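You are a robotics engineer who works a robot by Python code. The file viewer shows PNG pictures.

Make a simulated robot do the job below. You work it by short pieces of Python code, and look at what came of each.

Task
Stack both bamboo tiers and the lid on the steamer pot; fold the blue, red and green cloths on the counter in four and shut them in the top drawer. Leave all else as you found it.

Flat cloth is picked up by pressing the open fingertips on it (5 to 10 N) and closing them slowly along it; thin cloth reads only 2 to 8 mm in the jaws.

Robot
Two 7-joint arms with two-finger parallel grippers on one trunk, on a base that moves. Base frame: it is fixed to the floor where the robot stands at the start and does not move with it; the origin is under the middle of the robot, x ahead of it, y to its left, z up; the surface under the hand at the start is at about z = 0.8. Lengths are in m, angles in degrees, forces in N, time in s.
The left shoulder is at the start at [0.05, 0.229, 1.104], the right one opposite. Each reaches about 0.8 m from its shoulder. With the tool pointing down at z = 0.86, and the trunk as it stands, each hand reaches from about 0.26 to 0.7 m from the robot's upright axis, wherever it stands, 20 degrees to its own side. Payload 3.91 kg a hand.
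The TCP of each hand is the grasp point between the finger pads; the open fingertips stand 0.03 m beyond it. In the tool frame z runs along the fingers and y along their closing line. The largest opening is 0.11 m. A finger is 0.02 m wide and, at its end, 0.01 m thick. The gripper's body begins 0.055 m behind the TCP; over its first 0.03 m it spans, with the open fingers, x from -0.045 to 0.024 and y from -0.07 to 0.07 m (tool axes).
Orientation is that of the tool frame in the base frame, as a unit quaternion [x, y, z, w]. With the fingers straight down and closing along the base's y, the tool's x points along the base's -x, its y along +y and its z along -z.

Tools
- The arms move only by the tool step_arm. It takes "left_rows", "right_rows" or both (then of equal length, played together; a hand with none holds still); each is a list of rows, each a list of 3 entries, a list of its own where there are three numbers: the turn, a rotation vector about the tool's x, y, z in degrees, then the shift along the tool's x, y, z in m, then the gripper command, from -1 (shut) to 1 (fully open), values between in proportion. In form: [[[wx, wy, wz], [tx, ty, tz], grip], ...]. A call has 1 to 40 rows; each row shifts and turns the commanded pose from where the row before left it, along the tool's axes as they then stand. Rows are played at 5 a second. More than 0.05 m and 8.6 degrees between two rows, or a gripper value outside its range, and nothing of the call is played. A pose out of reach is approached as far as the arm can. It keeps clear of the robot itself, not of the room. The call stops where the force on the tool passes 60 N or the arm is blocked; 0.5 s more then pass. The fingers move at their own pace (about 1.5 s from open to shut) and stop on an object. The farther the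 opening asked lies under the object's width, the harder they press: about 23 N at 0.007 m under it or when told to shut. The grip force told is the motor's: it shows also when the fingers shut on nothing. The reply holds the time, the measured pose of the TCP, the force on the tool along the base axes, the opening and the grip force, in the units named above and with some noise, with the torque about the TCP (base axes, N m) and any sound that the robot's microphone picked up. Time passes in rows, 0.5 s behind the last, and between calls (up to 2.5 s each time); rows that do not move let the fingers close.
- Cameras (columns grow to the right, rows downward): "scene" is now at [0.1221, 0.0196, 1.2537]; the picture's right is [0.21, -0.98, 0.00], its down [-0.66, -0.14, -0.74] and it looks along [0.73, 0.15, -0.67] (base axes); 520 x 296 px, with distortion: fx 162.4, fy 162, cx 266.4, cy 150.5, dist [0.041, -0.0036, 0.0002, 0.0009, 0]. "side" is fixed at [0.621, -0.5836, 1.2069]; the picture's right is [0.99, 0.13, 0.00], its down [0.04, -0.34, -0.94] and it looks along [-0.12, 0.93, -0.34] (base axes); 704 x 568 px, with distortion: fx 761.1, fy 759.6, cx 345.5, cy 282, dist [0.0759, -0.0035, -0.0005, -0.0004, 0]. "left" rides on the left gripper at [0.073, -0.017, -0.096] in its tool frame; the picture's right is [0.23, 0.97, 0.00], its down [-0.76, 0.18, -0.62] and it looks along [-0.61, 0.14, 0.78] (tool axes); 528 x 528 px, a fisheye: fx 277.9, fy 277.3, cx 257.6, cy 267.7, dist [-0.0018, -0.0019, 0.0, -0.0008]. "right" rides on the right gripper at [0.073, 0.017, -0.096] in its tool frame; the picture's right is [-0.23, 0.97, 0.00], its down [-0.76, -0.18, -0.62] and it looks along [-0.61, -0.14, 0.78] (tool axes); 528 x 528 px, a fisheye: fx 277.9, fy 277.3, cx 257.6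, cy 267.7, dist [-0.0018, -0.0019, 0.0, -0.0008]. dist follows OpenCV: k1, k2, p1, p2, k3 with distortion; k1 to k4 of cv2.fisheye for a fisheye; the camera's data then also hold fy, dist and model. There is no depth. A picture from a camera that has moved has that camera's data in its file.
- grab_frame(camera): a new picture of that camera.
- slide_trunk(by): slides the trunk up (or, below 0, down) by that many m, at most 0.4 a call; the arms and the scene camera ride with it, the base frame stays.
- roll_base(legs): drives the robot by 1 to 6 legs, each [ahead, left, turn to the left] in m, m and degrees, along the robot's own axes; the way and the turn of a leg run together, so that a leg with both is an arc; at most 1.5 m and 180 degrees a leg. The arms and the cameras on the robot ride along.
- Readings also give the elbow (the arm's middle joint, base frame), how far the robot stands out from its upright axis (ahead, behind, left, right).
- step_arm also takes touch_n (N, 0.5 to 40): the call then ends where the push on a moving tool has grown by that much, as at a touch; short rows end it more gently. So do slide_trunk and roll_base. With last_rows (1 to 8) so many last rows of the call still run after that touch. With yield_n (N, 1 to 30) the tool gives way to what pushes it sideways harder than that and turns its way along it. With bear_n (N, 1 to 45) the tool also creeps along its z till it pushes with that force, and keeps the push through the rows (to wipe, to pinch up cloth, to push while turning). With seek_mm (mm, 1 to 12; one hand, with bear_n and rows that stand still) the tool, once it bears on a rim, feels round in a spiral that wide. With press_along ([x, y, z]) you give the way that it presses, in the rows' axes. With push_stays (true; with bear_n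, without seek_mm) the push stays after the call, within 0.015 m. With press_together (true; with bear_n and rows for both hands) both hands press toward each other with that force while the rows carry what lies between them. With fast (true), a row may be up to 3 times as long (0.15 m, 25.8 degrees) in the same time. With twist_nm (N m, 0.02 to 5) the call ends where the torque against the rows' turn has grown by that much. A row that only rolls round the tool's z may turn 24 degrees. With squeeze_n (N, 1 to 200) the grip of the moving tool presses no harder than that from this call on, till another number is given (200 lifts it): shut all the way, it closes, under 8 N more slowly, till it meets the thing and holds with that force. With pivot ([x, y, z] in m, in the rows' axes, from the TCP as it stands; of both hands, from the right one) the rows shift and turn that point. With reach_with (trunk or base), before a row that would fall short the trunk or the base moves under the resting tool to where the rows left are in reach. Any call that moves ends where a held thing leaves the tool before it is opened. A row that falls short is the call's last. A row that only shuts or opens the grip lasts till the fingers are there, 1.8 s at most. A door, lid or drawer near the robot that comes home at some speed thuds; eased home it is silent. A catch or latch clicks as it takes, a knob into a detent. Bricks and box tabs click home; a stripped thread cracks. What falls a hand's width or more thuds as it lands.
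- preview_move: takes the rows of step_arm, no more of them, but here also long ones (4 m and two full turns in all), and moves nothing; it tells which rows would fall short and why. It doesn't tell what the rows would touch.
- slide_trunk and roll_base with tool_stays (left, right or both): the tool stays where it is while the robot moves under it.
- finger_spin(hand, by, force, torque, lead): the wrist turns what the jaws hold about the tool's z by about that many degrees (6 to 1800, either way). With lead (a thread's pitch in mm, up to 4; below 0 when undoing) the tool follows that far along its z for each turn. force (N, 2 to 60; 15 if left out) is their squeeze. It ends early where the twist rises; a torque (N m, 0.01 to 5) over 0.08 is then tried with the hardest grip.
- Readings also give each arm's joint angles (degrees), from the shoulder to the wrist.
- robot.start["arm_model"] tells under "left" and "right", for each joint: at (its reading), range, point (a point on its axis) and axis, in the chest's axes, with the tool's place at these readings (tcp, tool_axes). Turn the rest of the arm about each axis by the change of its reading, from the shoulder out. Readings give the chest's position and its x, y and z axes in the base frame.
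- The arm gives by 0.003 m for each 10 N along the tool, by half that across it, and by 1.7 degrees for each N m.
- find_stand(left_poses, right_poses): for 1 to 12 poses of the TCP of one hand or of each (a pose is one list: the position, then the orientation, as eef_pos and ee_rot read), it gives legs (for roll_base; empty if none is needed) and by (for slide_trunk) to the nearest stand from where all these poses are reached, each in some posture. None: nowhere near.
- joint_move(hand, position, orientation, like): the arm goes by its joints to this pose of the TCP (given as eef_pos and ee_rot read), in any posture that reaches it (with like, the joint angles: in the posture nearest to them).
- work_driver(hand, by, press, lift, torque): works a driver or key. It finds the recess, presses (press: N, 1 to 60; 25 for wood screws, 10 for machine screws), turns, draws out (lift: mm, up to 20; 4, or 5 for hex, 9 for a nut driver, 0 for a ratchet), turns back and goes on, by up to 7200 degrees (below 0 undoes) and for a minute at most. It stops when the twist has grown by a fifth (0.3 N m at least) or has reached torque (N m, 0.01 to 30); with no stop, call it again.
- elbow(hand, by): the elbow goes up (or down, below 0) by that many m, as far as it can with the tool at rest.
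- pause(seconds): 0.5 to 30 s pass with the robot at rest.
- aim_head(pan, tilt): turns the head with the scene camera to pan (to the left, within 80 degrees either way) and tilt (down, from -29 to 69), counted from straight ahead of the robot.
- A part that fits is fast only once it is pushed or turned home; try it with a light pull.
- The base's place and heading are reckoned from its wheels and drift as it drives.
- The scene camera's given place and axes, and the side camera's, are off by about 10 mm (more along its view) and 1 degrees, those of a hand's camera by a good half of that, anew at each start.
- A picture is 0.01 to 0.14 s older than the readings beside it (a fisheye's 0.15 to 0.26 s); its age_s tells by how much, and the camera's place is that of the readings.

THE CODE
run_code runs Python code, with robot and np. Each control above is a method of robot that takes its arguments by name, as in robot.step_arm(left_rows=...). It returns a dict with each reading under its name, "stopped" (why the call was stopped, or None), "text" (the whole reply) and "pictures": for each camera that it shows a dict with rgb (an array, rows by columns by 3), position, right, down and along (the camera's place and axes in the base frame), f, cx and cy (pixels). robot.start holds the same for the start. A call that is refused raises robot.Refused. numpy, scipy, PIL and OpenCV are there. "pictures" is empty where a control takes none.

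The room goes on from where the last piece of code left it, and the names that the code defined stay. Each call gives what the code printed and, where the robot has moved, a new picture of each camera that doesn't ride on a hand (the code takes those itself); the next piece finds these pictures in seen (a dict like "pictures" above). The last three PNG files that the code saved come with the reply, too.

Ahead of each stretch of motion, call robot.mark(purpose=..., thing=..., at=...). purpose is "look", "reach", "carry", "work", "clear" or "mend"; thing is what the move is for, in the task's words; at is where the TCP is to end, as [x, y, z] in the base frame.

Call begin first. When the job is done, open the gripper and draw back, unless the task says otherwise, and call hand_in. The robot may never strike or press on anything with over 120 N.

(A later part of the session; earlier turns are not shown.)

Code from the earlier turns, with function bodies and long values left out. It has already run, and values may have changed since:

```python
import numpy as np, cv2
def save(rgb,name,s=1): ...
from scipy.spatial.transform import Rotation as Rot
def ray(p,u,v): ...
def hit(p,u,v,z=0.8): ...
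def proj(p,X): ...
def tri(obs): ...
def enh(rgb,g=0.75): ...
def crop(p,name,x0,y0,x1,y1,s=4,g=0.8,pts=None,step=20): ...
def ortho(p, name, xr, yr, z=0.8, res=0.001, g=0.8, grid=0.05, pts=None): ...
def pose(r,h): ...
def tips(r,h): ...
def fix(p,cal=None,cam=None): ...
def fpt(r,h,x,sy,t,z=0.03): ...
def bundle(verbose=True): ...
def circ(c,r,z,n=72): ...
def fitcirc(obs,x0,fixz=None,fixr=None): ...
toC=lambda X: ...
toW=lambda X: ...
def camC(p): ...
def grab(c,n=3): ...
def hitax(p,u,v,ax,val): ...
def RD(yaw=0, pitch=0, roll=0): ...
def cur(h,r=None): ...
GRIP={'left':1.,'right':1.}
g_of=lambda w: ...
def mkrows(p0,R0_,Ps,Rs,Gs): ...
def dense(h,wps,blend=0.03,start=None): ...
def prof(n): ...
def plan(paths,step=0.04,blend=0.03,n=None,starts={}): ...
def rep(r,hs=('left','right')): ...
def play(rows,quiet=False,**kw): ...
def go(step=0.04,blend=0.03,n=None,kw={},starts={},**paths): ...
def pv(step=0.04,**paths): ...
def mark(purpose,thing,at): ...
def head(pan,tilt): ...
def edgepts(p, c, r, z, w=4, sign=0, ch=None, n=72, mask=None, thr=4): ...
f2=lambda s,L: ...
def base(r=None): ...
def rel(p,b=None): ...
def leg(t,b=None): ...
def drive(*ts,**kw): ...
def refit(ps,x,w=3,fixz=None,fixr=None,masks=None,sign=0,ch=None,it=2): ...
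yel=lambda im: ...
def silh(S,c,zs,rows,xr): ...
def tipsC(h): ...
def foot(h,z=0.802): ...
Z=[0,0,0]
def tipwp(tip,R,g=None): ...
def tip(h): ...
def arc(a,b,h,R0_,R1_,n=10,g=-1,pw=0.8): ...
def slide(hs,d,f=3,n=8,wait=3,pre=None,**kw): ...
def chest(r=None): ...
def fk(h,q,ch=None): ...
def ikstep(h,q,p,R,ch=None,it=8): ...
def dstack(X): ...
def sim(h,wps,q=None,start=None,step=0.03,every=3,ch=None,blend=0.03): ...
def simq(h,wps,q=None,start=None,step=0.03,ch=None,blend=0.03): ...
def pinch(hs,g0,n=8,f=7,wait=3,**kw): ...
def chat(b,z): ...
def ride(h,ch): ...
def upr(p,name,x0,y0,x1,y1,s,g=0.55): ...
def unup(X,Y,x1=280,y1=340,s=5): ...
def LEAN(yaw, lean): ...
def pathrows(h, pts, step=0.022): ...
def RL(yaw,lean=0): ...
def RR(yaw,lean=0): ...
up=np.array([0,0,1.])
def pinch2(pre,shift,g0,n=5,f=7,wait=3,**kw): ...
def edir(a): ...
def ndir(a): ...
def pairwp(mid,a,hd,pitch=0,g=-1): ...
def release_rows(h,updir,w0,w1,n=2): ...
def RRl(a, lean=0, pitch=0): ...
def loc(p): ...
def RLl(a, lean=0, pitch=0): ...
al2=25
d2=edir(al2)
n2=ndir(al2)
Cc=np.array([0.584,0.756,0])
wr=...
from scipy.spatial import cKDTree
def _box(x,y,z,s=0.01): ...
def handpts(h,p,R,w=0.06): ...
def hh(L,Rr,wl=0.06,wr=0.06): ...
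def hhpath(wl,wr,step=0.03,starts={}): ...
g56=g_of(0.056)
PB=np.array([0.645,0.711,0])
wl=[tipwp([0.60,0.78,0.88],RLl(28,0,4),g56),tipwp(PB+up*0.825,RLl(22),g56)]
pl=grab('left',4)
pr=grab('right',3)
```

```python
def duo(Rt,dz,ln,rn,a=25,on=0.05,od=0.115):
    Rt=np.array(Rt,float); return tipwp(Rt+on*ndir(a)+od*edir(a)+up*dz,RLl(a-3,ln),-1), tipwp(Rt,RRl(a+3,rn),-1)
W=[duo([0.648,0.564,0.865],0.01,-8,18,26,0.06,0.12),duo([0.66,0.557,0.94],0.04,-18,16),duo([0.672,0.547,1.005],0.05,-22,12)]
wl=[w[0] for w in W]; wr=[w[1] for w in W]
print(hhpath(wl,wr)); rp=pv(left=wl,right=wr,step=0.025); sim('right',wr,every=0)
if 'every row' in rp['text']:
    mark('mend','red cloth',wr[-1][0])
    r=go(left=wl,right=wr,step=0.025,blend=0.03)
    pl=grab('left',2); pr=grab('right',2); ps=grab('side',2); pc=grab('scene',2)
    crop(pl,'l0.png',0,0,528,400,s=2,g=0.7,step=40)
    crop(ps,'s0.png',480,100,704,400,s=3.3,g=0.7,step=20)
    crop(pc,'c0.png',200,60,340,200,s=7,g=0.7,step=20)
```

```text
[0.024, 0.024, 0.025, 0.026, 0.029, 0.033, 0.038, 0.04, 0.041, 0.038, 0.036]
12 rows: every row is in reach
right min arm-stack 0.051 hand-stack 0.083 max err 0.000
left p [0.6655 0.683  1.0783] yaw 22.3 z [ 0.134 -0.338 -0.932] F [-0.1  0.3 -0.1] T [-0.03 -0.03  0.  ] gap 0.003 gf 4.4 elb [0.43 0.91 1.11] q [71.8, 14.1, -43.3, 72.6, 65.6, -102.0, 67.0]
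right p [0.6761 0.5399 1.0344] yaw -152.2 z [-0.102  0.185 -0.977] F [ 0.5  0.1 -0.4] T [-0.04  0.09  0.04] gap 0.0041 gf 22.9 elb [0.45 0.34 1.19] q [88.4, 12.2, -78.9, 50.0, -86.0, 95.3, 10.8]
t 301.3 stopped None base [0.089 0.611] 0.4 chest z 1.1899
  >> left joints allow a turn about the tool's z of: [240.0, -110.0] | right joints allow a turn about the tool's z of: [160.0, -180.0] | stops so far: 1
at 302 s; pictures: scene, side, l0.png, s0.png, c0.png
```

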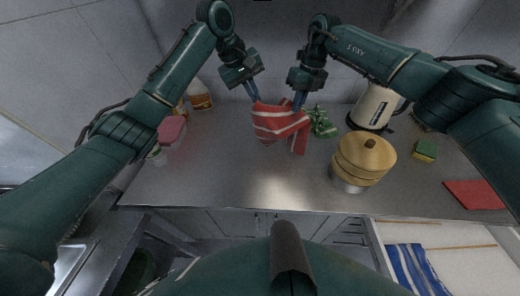

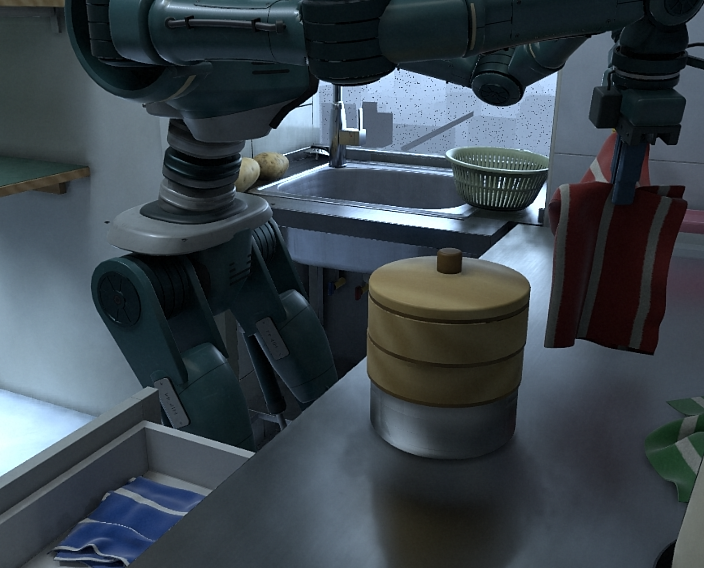

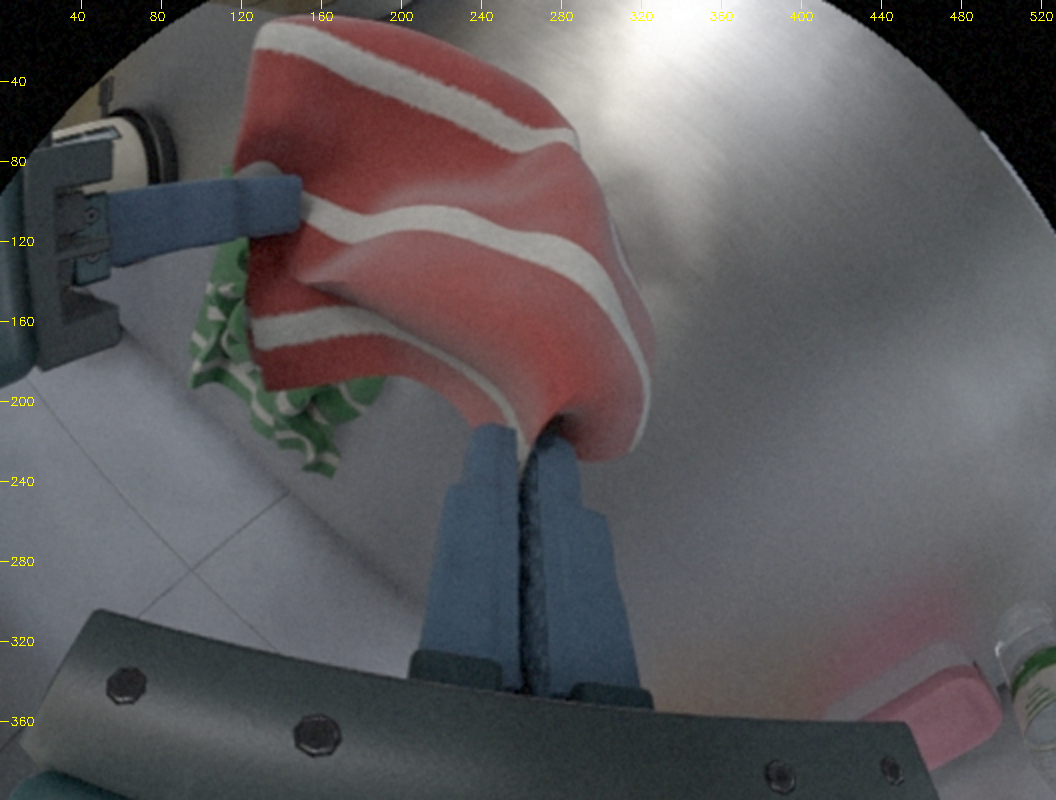

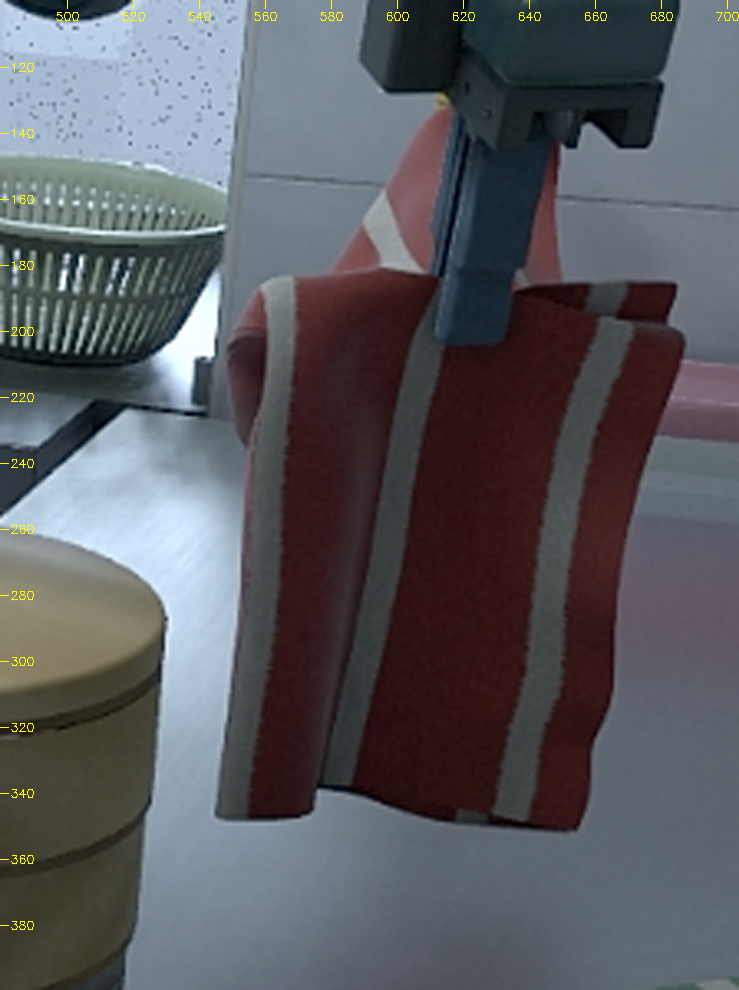

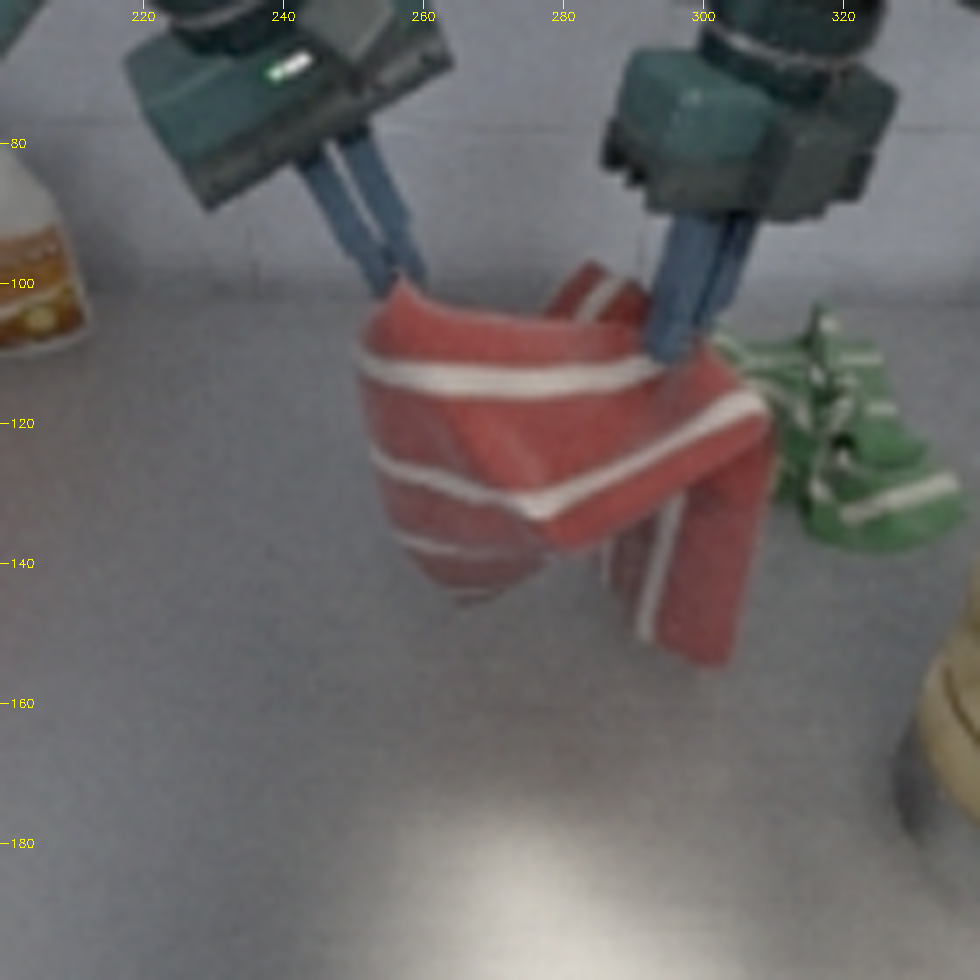

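```python
T0=tip('right'); d2=edir(25)
W=[duo(T0+0.03*d2-0.024*up,0.055,-22,8,od=0.11),duo(T0+0.085*d2-0.062*up,0.08,-24,0,od=0.10)]
wl=[w[0] for w in W]; wr=[w[1] for w in W]
print(hhpath(wl,wr))
W=[duo(T0+0.03*d2-0.024*up,0.055,-22,10,od=0.112),duo(T0+0.085*d2-0.062*up,0.065,-26,10,od=0.106)]
wl=[w[0] for w in W]; wr=[w[1] for w in W]
c=hhpath(wl,wr); print(c)
st={'left':wl[-1][:2],'right':wr[-1][:2]}
wl2=[tipwp([0.56,0.80,1.07],RLl(15,-20,8),-1),tipwp([0.47,0.87,1.10],RLl(8,-12,14),-1)]
wr2=[(wr[-1][0]+[-0.015,-0.03,0.04],wr[-1][1],g56),tipwp([0.50,0.54,0.99],RRl(10,0,8),g56)]
print(hhpath(wl2,wr2,starts=st)); pv(left=wl+wl2,right=wr+wr2); sim('left',wl+wl2,every=4); sim('right',wr+wr2,every=4);
```

```text
[0.034, 0.025, 0.018, 0.017, 0.017]
[0.037, 0.032, 0.028, 0.024, 0.023]
[0.03, 0.047, 0.076, 0.098, 0.119, 0.143, 0.168, 0.193, 0.209, 0.217]
11 rows: every row is in reach
4 [0.63  0.75  1.043] elb [0.39 0.98 1.06] q [ 60  27 -37  89  70 -99  66] err 0.000 arm-stack 0.434 hand-stack 0.340
8 [0.553 0.81  1.096] elb [0.36 1.04 1.08] q [  59   40  -32  110   77 -109   66] err 0.000 arm-stack 0.498 hand-stack 0.402
12 [0.47  0.87  1.126] elb [0.3  1.1  1.11] q [  57   56  -24  126   89 -114   65] err 0.000 arm-stack 0.560 hand-stack 0.469
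13 [0.462 0.875 1.128] elb [0.29 1.1  1.11] q [  57   57  -23  128   90 -114   65] err 0.000 arm-stack 0.566 hand-stack 0.476
left min arm-stack 0.401 hand-stack 0.300 max err 0.000
4 [0.646 0.603 0.984] elb [0.45 0.36 1.16] q [ 84   8 -82  57 -90  89  21] err 0.000 arm-stack 0.126 hand-stack 0.140
8 [0.579 0.571 1.015] elb [0.43 0.29 1.17] q [ 86  22 -82  87 -91  90  43] err 0.000 arm-stack 0.145 hand-stack 0.123
12 [0.496 0.539 1.02 ] elb [0.41 0.24 1.18] q [ 88  32 -84 115 -98  93  72] err 0.000 arm-stack 0.166 hand-stack 0.133
right min arm-stack 0.125 hand-stack 0.122 max err 0.000
at 304 s; pictures: scene, side
```

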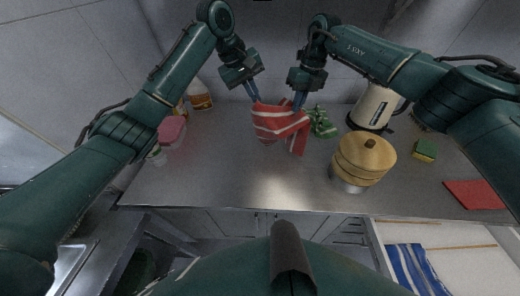

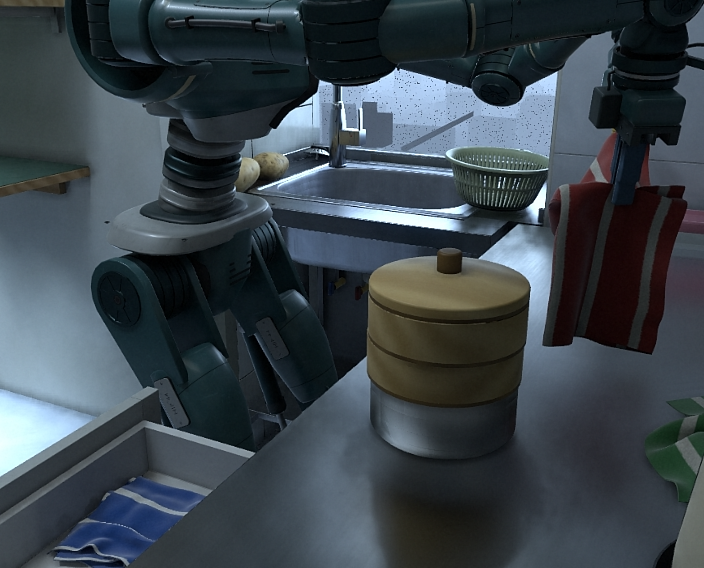

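```python
wl2=[tipwp([0.56,0.80,1.07],RLl(15,-24,12),-1),tipwp([0.475,0.87,1.10],RLl(8,-18,22),-1)]
rows1=plan({'left':wl,'right':wr},0.022,0.02)
GRIP['right']=g56
rows2=plan({'left':wl2,'right':wr2},0.03,0.03,starts=st)
rows={'left':rows1['left']+[[Z,Z,-1]]+rows2['left'],'right':rows1['right']+[[Z,Z,g56]]+rows2['right']}
print(robot.preview_move(left_rows=rows['left'],right_rows=rows['right'])['text'])
mark('mend','red cloth',wl2[-1][0])
r=play(rows)
pl=grab('left',2); pr=grab('right',2); ps=grab('side',2); pc=grab('scene',2)
crop(pl,'l0.png',0,0,528,400,s=2,g=0.7,step=40)
crop(pr,'r0.png',0,0,528,400,s=2,g=0.7,step=40)
crop(pc,'c0.png',130,70,320,230,s=5.5,g=0.7,step=20)
```

```text
every row is in reach
left p [0.4622 0.877  1.1266] yaw 1.1 z [ 0.398 -0.254 -0.882] F [ 0.   0.2 -0.4] T [-0.02 -0.02 -0.02] gap 0.003 gf 3.8 elb [0.25 1.13 1.12] q [49.6, 67.2, -18.5, 132.6, 89.7, -98.5, 59.4]
right p [0.4954 0.5388 1.0182] yaw -170.0 z [ 0.15   0.02  -0.989] F [0.2 0.5 0. ] T [-0.08  0.04  0.  ] gap 0.0562 gf 0.1 elb [0.41 0.24 1.18] q [87.2, 31.7, -83.7, 115.1, -98.4, 93.2, 72.7]
t 308.5 stopped None base [0.089 0.611] 0.4 chest z 1.1892
  >> left joints allow a turn about the tool's z of: [230.0, -110.0] | right joints allow a turn about the tool's z of: [100.0, -240.0] | stops so far: 1
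at 309 s; pictures: scene, side, l0.png, r0.png, c0.png
```

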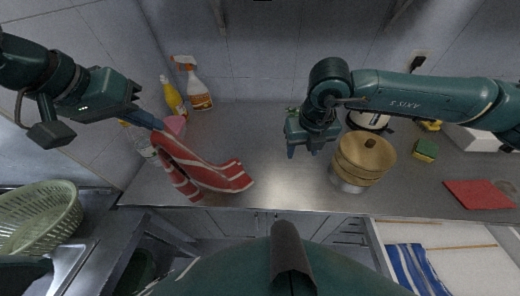

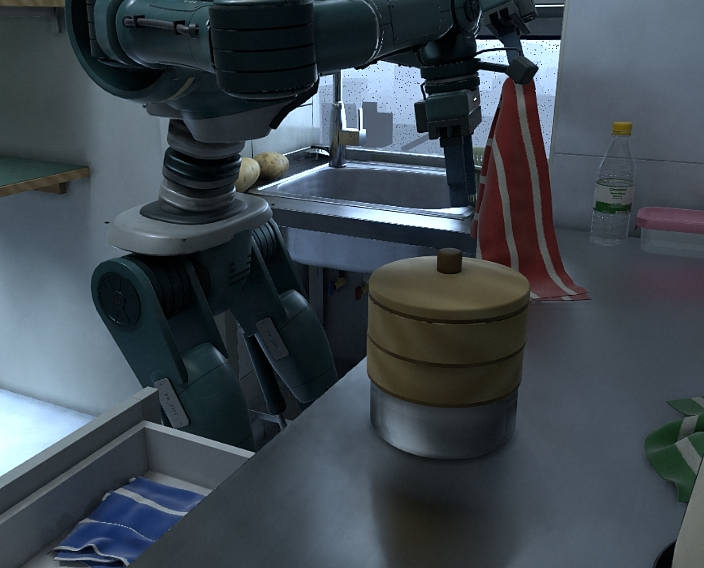

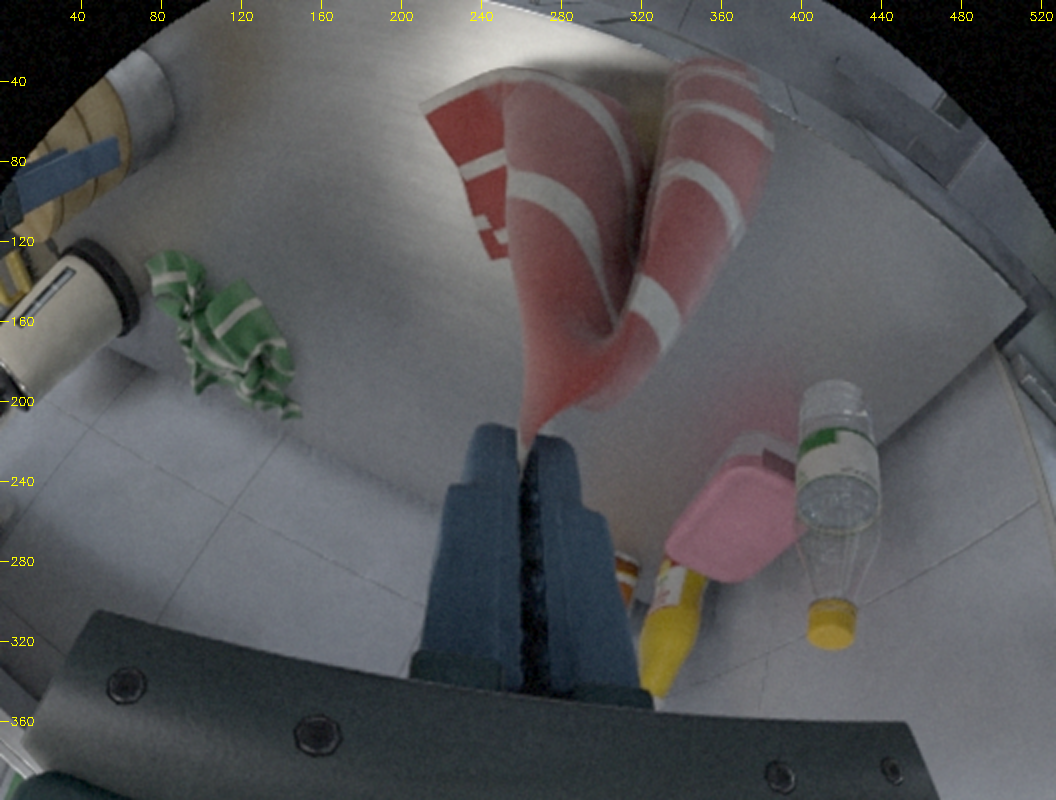

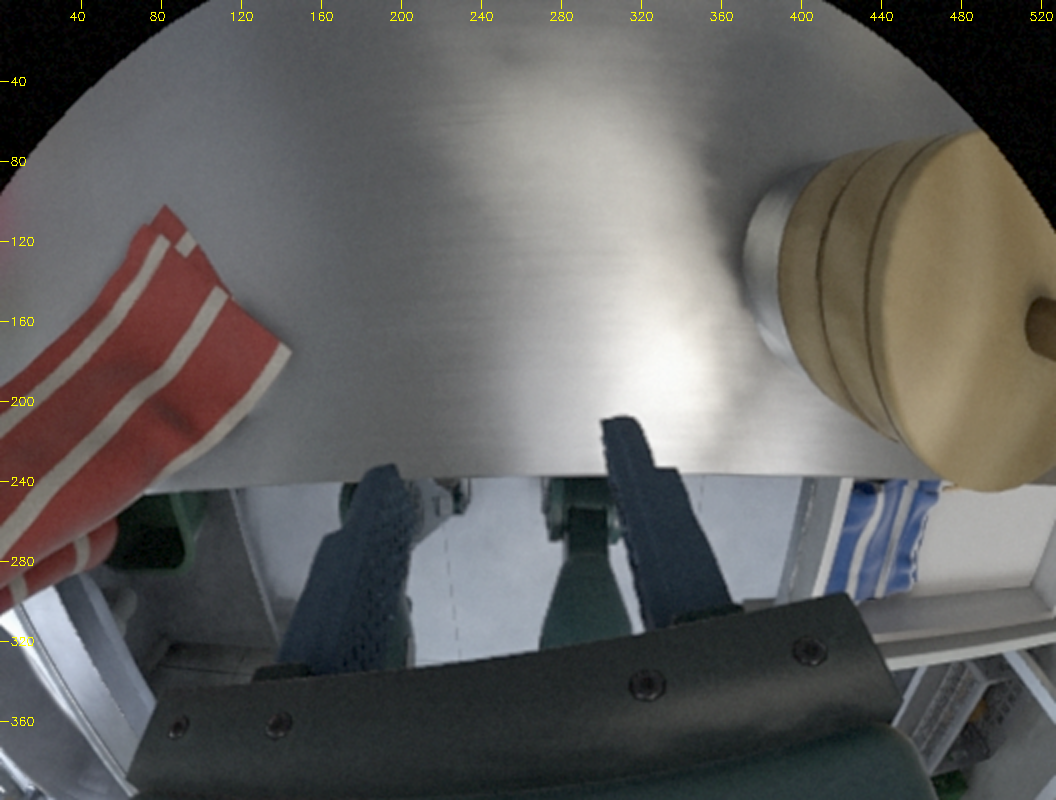

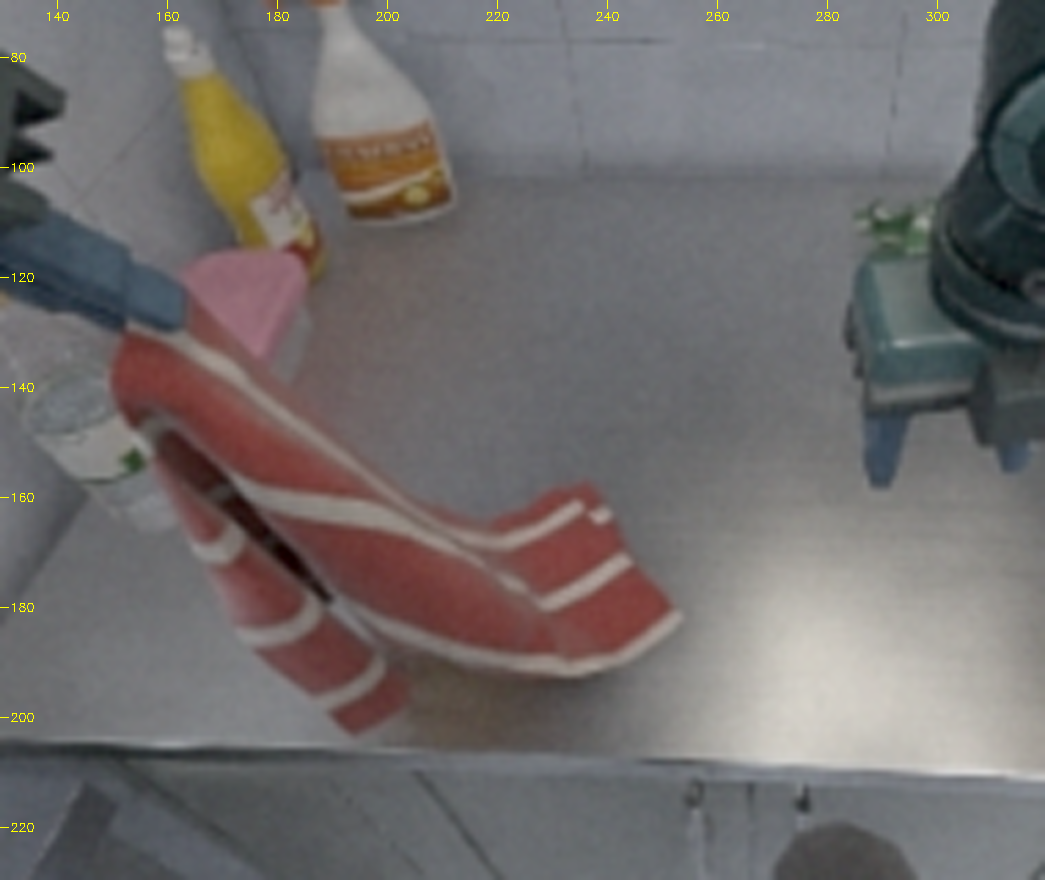

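```python
pl=grab('left',4); pr=grab('right',4); pc=grab('scene',6)
crop(pl,'l0.png',190,10,420,250,s=4.3,g=0.7,step=20)
crop(pc,'c0.png',140,110,260,215,s=9,g=0.7,step=10)
crop(pr,'r0.png',0,200,120,330,s=7,g=0.7,step=20)
```

```text
at 312 s; pictures: l0.png, c0.png, r0.png
```

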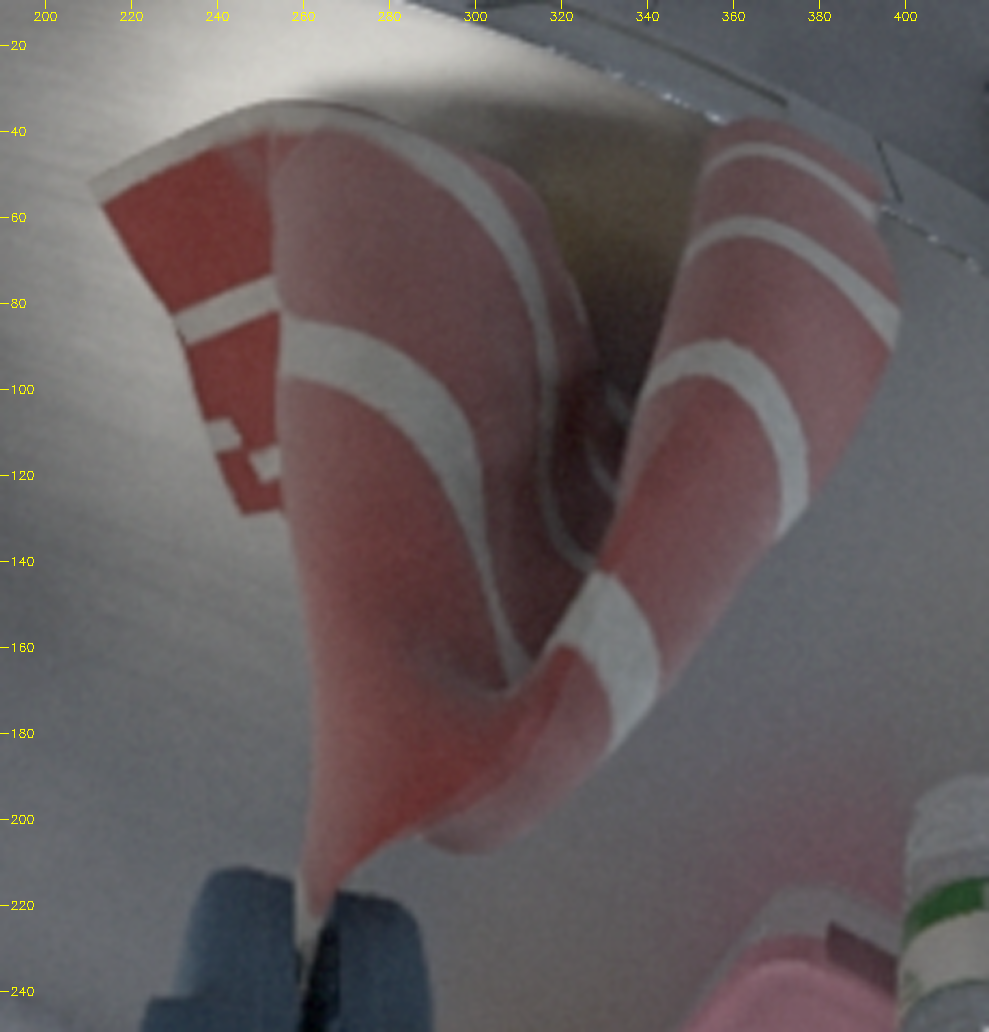

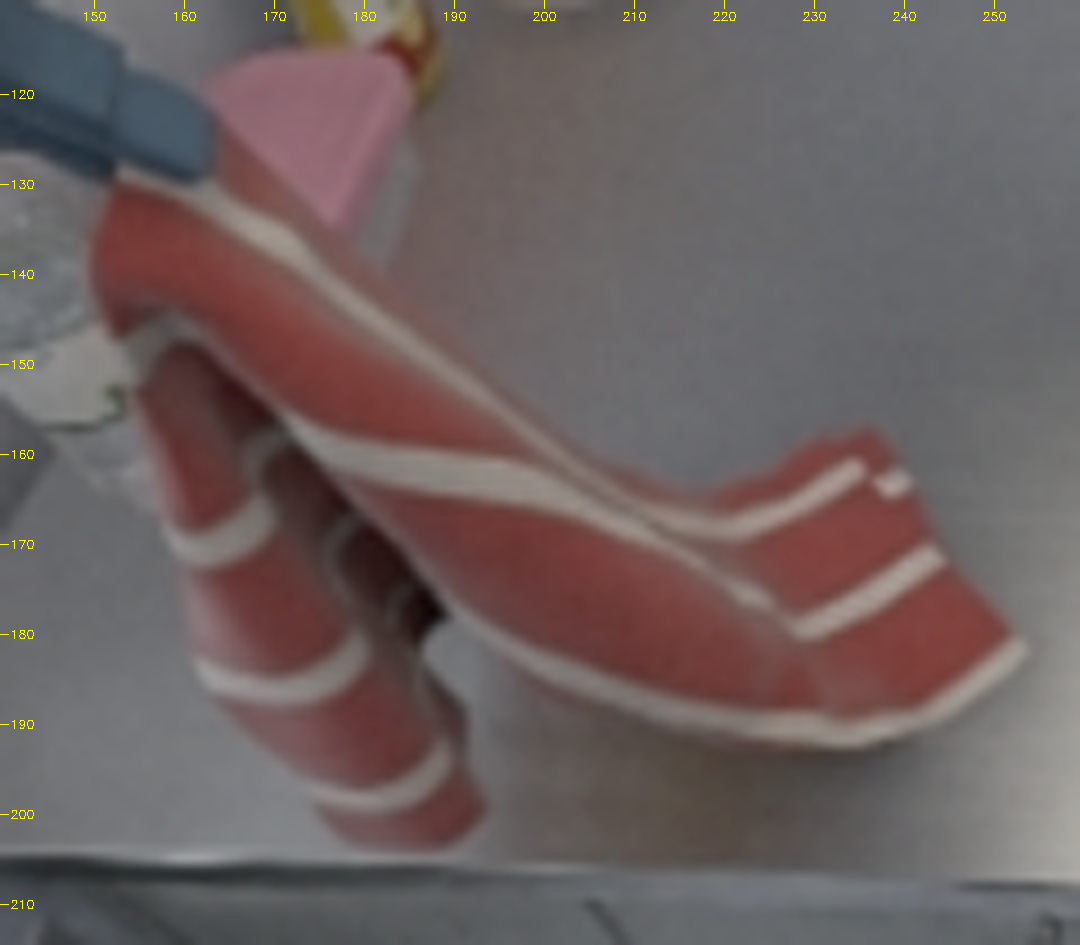

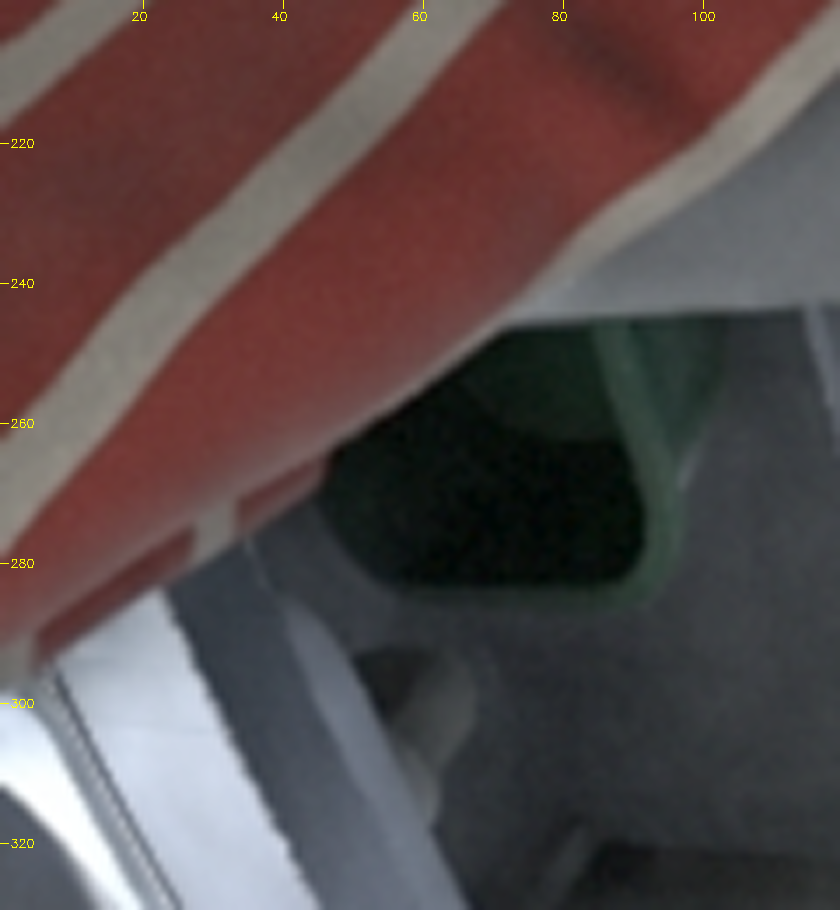

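```python
wl=[tipwp([0.487,0.868,1.058],RLl(8,-16,22),-1),tipwp([0.55,0.858,1.005],RLl(6,-12,22),-1),tipwp([0.62,0.843,0.945],RLl(4,-8,22),-1),tipwp([0.69,0.828,0.875],RLl(2,-4,22),-1)]
pv(left=wl,step=0.025)
mark('mend','red cloth',wl[-1][0])
r=go(left=wl,step=0.025,blend=0.03)
pl=grab('left',3); pr=grab('right',3); ps=grab('side',2); pc=grab('scene',4)
crop(pl,'l0.png',0,0,528,400,s=2,g=0.7,step=40)
crop(pr,'r0.png',0,60,240,300,s=4,g=0.7,step=20)
ortho(pc,'o1.png',(0.40,0.80),(0.6,1.02),z=0.805,res=0.0006,grid=0.05);
```

```text
15 rows: every row is in reach
left p [0.6793 0.83   0.902 ] yaw 0.7 z [ 0.376 -0.053 -0.925] F [-0.6  0.1  0.4] T [-0.02 -0.02 -0.02] gap 0.003 gf 4.5 elb [0.36 1.   1.03] q [51.5, 32.7, -49.4, 83.3, 45.7, -81.0, 36.6]
t 317.6 stopped None base [0.089 0.611] 0.4 chest z 1.1892
  >> left joints allow a turn about the tool's z of: [220.0, -190.0] | stops so far: 1
at 318 s; pictures: scene, side, l0.png, r0.png, o1.png
```

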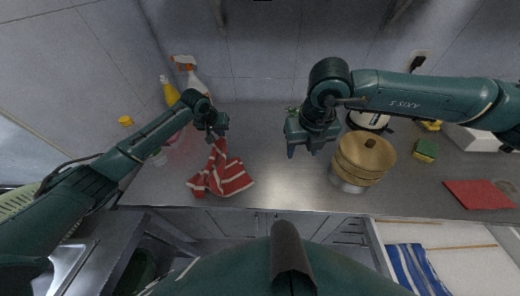

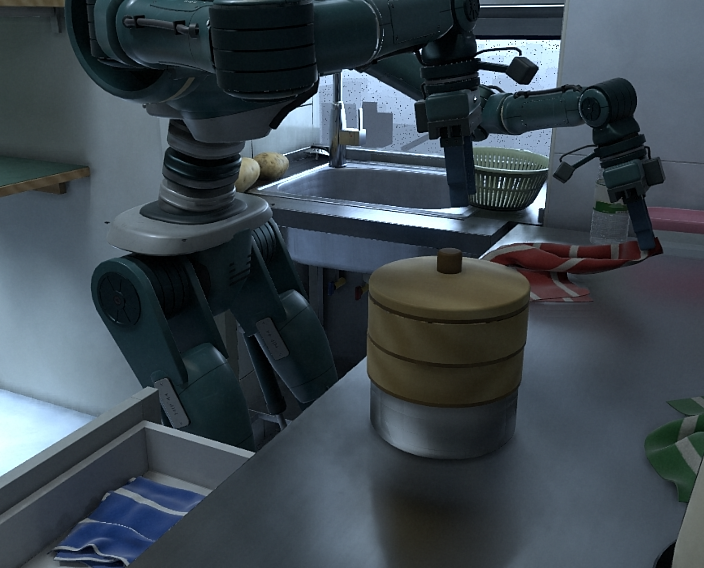

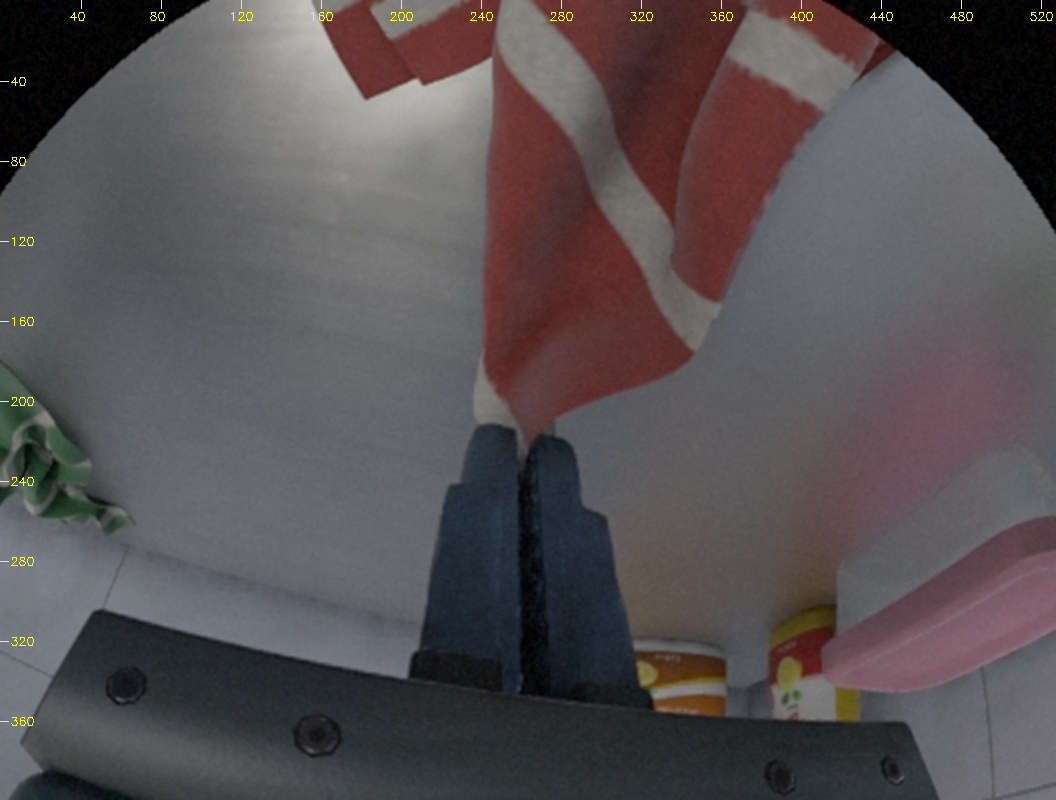

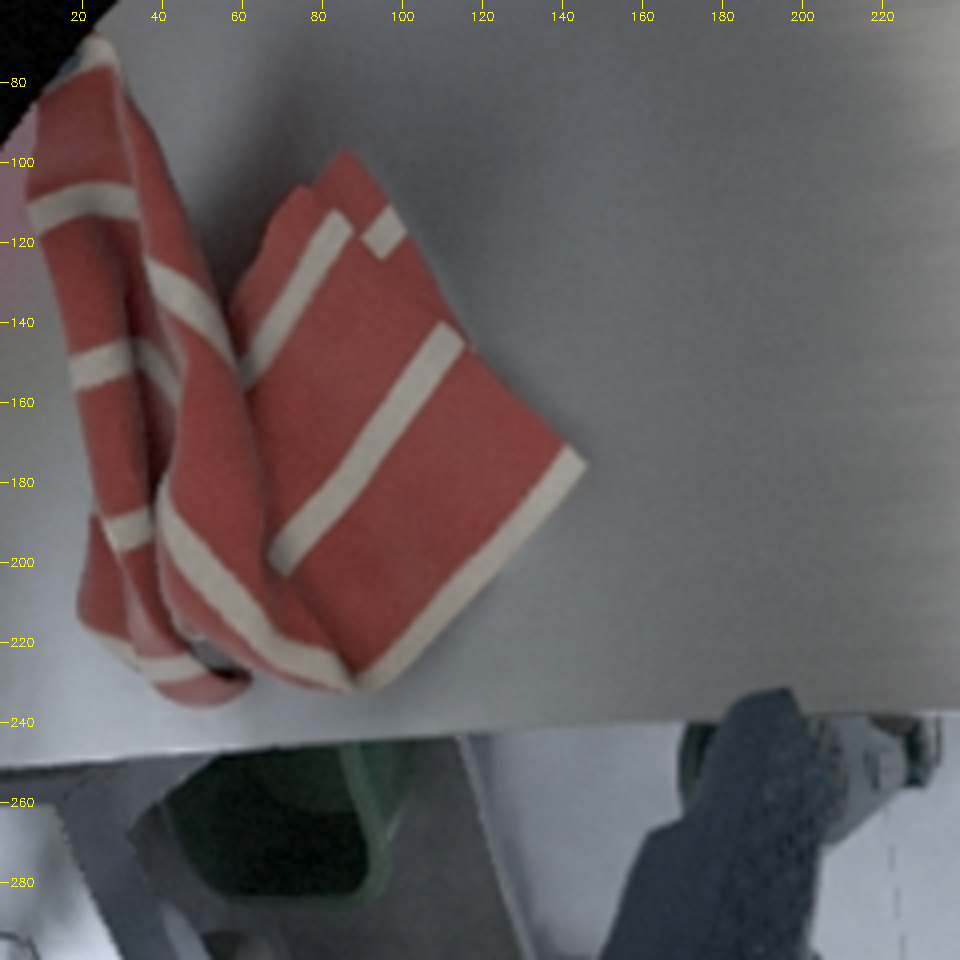

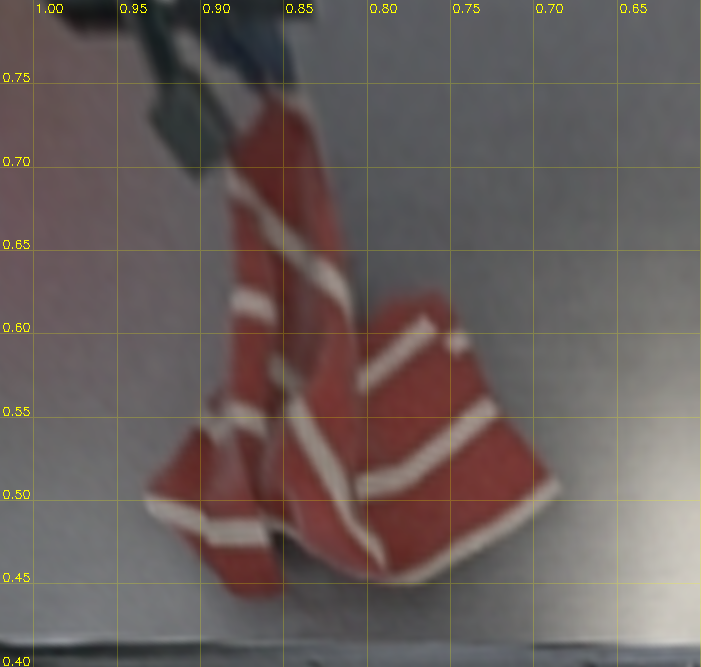

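```python
wl=[tipwp([0.64,0.82,0.98],RLl(8,-14,24),-1),tipwp([0.65,0.74,1.17],RLl(25,-30,26),-1),tipwp([0.70,0.615,1.235],RLl(40,-38,24),-1),tipwp([0.655,0.645,1.195],RLl(45,-36,20),-1),tipwp([0.56,0.715,1.125],RLl(45,-28,18),-1),tipwp([0.50,0.76,1.09],RLl(45,-22,18),-1)]
wr=[tipwp([0.43,0.48,0.985],RRl(25,0,6),g56)]
print(hhpath(wl,wr,0.04)); rp=pv(left=wl,right=wr,step=0.04); sim('left',wl,every=3,step=0.04); sim('right',wr,every=0);
```

```text
[0.201, 0.194, 0.189, 0.189, 0.178, 0.167, 0.157, 0.155, 0.161, 0.143, 0.13, 0.128, 0.124, 0.113, 0.105, 0.1, 0.104, 0.116, 0.12, 0.127, 0.132]
21 rows: every row is in reach
3 [0.644 0.827 0.972] elb [0.34 1.03 1.04] q [ 51  39 -43  98  52 -87  43] err 0.000 arm-stack 0.425 hand-stack 0.362
6 [0.63  0.795 1.08 ] elb [0.37 1.02 1.07] q [ 59  36 -37 105  57 -96  56] err 0.000 arm-stack 0.457 hand-stack 0.372
9 [0.635 0.748 1.186] elb [0.41 0.97 1.12] q [  72   27  -35  101   58 -103   67] err 0.000 arm-stack 0.486 hand-stack 0.396
12 [0.669 0.653 1.241] elb [0.44 0.89 1.17] q [  83   10  -41   85   48 -100   80] err 0.000 arm-stack 0.444 hand-stack 0.368
15 [0.625 0.66  1.21 ] elb [0.44 0.9  1.14] q [  78   12  -41   97   46 -109   95] err 0.000 arm-stack 0.428 hand-stack 0.341
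18 [0.543 0.72  1.15 ] elb [0.41 0.98 1.13] q [  74   29  -47  119   61 -112  110] err 0.000 arm-stack 0.439 hand-stack 0.347
21 [0.486 0.762 1.116] elb [0.38 1.03 1.12] q [  72   39  -48  132   69 -114  117] err 0.000 arm-stack 0.451 hand-stack 0.367
left min arm-stack 0.398 hand-stack 0.338 max err 0.000
right min arm-stack 0.167 hand-stack 0.117 max err 0.000
at 318 s; pictures: scene, side
```

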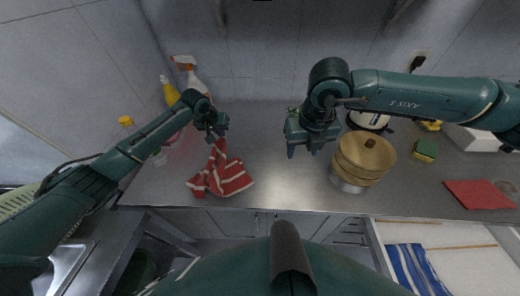

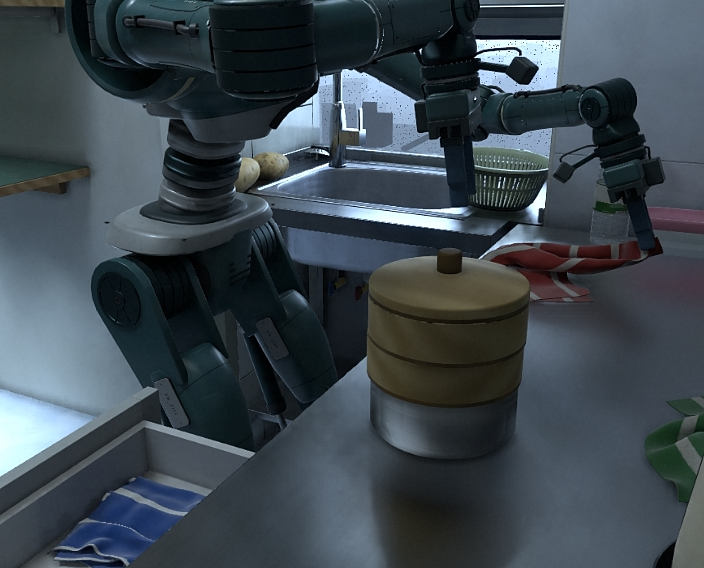

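```python
mark('mend','red cloth',wl[2][0])
wl1=[wl[0],wl[1],tipwp([0.70,0.62,1.255],RLl(40,-38,24),-1)]
r=go(left=wl1,right=wr,step=0.035,blend=0.05)
pl=grab('left',2); ps=grab('side',2); pc=grab('scene',2)
crop(pl,'l0.png',100,0,528,400,s=2.2,g=0.7,step=40)
crop(ps,'s0.png',500,0,704,400,s=2.6,g=0.7,step=40)
crop(pc,'c0.png',200,0,340,180,s=5.5,g=0.7,step=20)
```

```text
left p [0.6791 0.6285 1.2777] yaw 21.8 z [ 0.643 -0.27  -0.717] F [-0.4  0.3  0.2] T [ 0.01  0.01 -0.07] gap 0.003 gf 3.8 elb [0.45 0.86 1.2 ] q [88.8, 5.4, -41.4, 77.1, 46.4, -99.3, 81.5]
right p [0.4276 0.4793 1.0149] yaw -155.1 z [ 0.092  0.045 -0.995] F [0.2 0.2 0. ] T [-0.04  0.05  0.01] gap 0.0562 gf 0.2 elb [0.37 0.17 1.17] q [85.2, 46.7, -82.2, 132.1, -94.6, 92.4, 60.2]
t 321.3 stopped None base [0.089 0.611] 0.4 chest z 1.1918
  >> left joints allow a turn about the tool's z of: [260.0, -120.0] | right joints allow a turn about the tool's z of: [110.0, -230.0] | stops so far: 1
at 321 s; pictures: scene, side, l0.png, s0.png, c0.png
```

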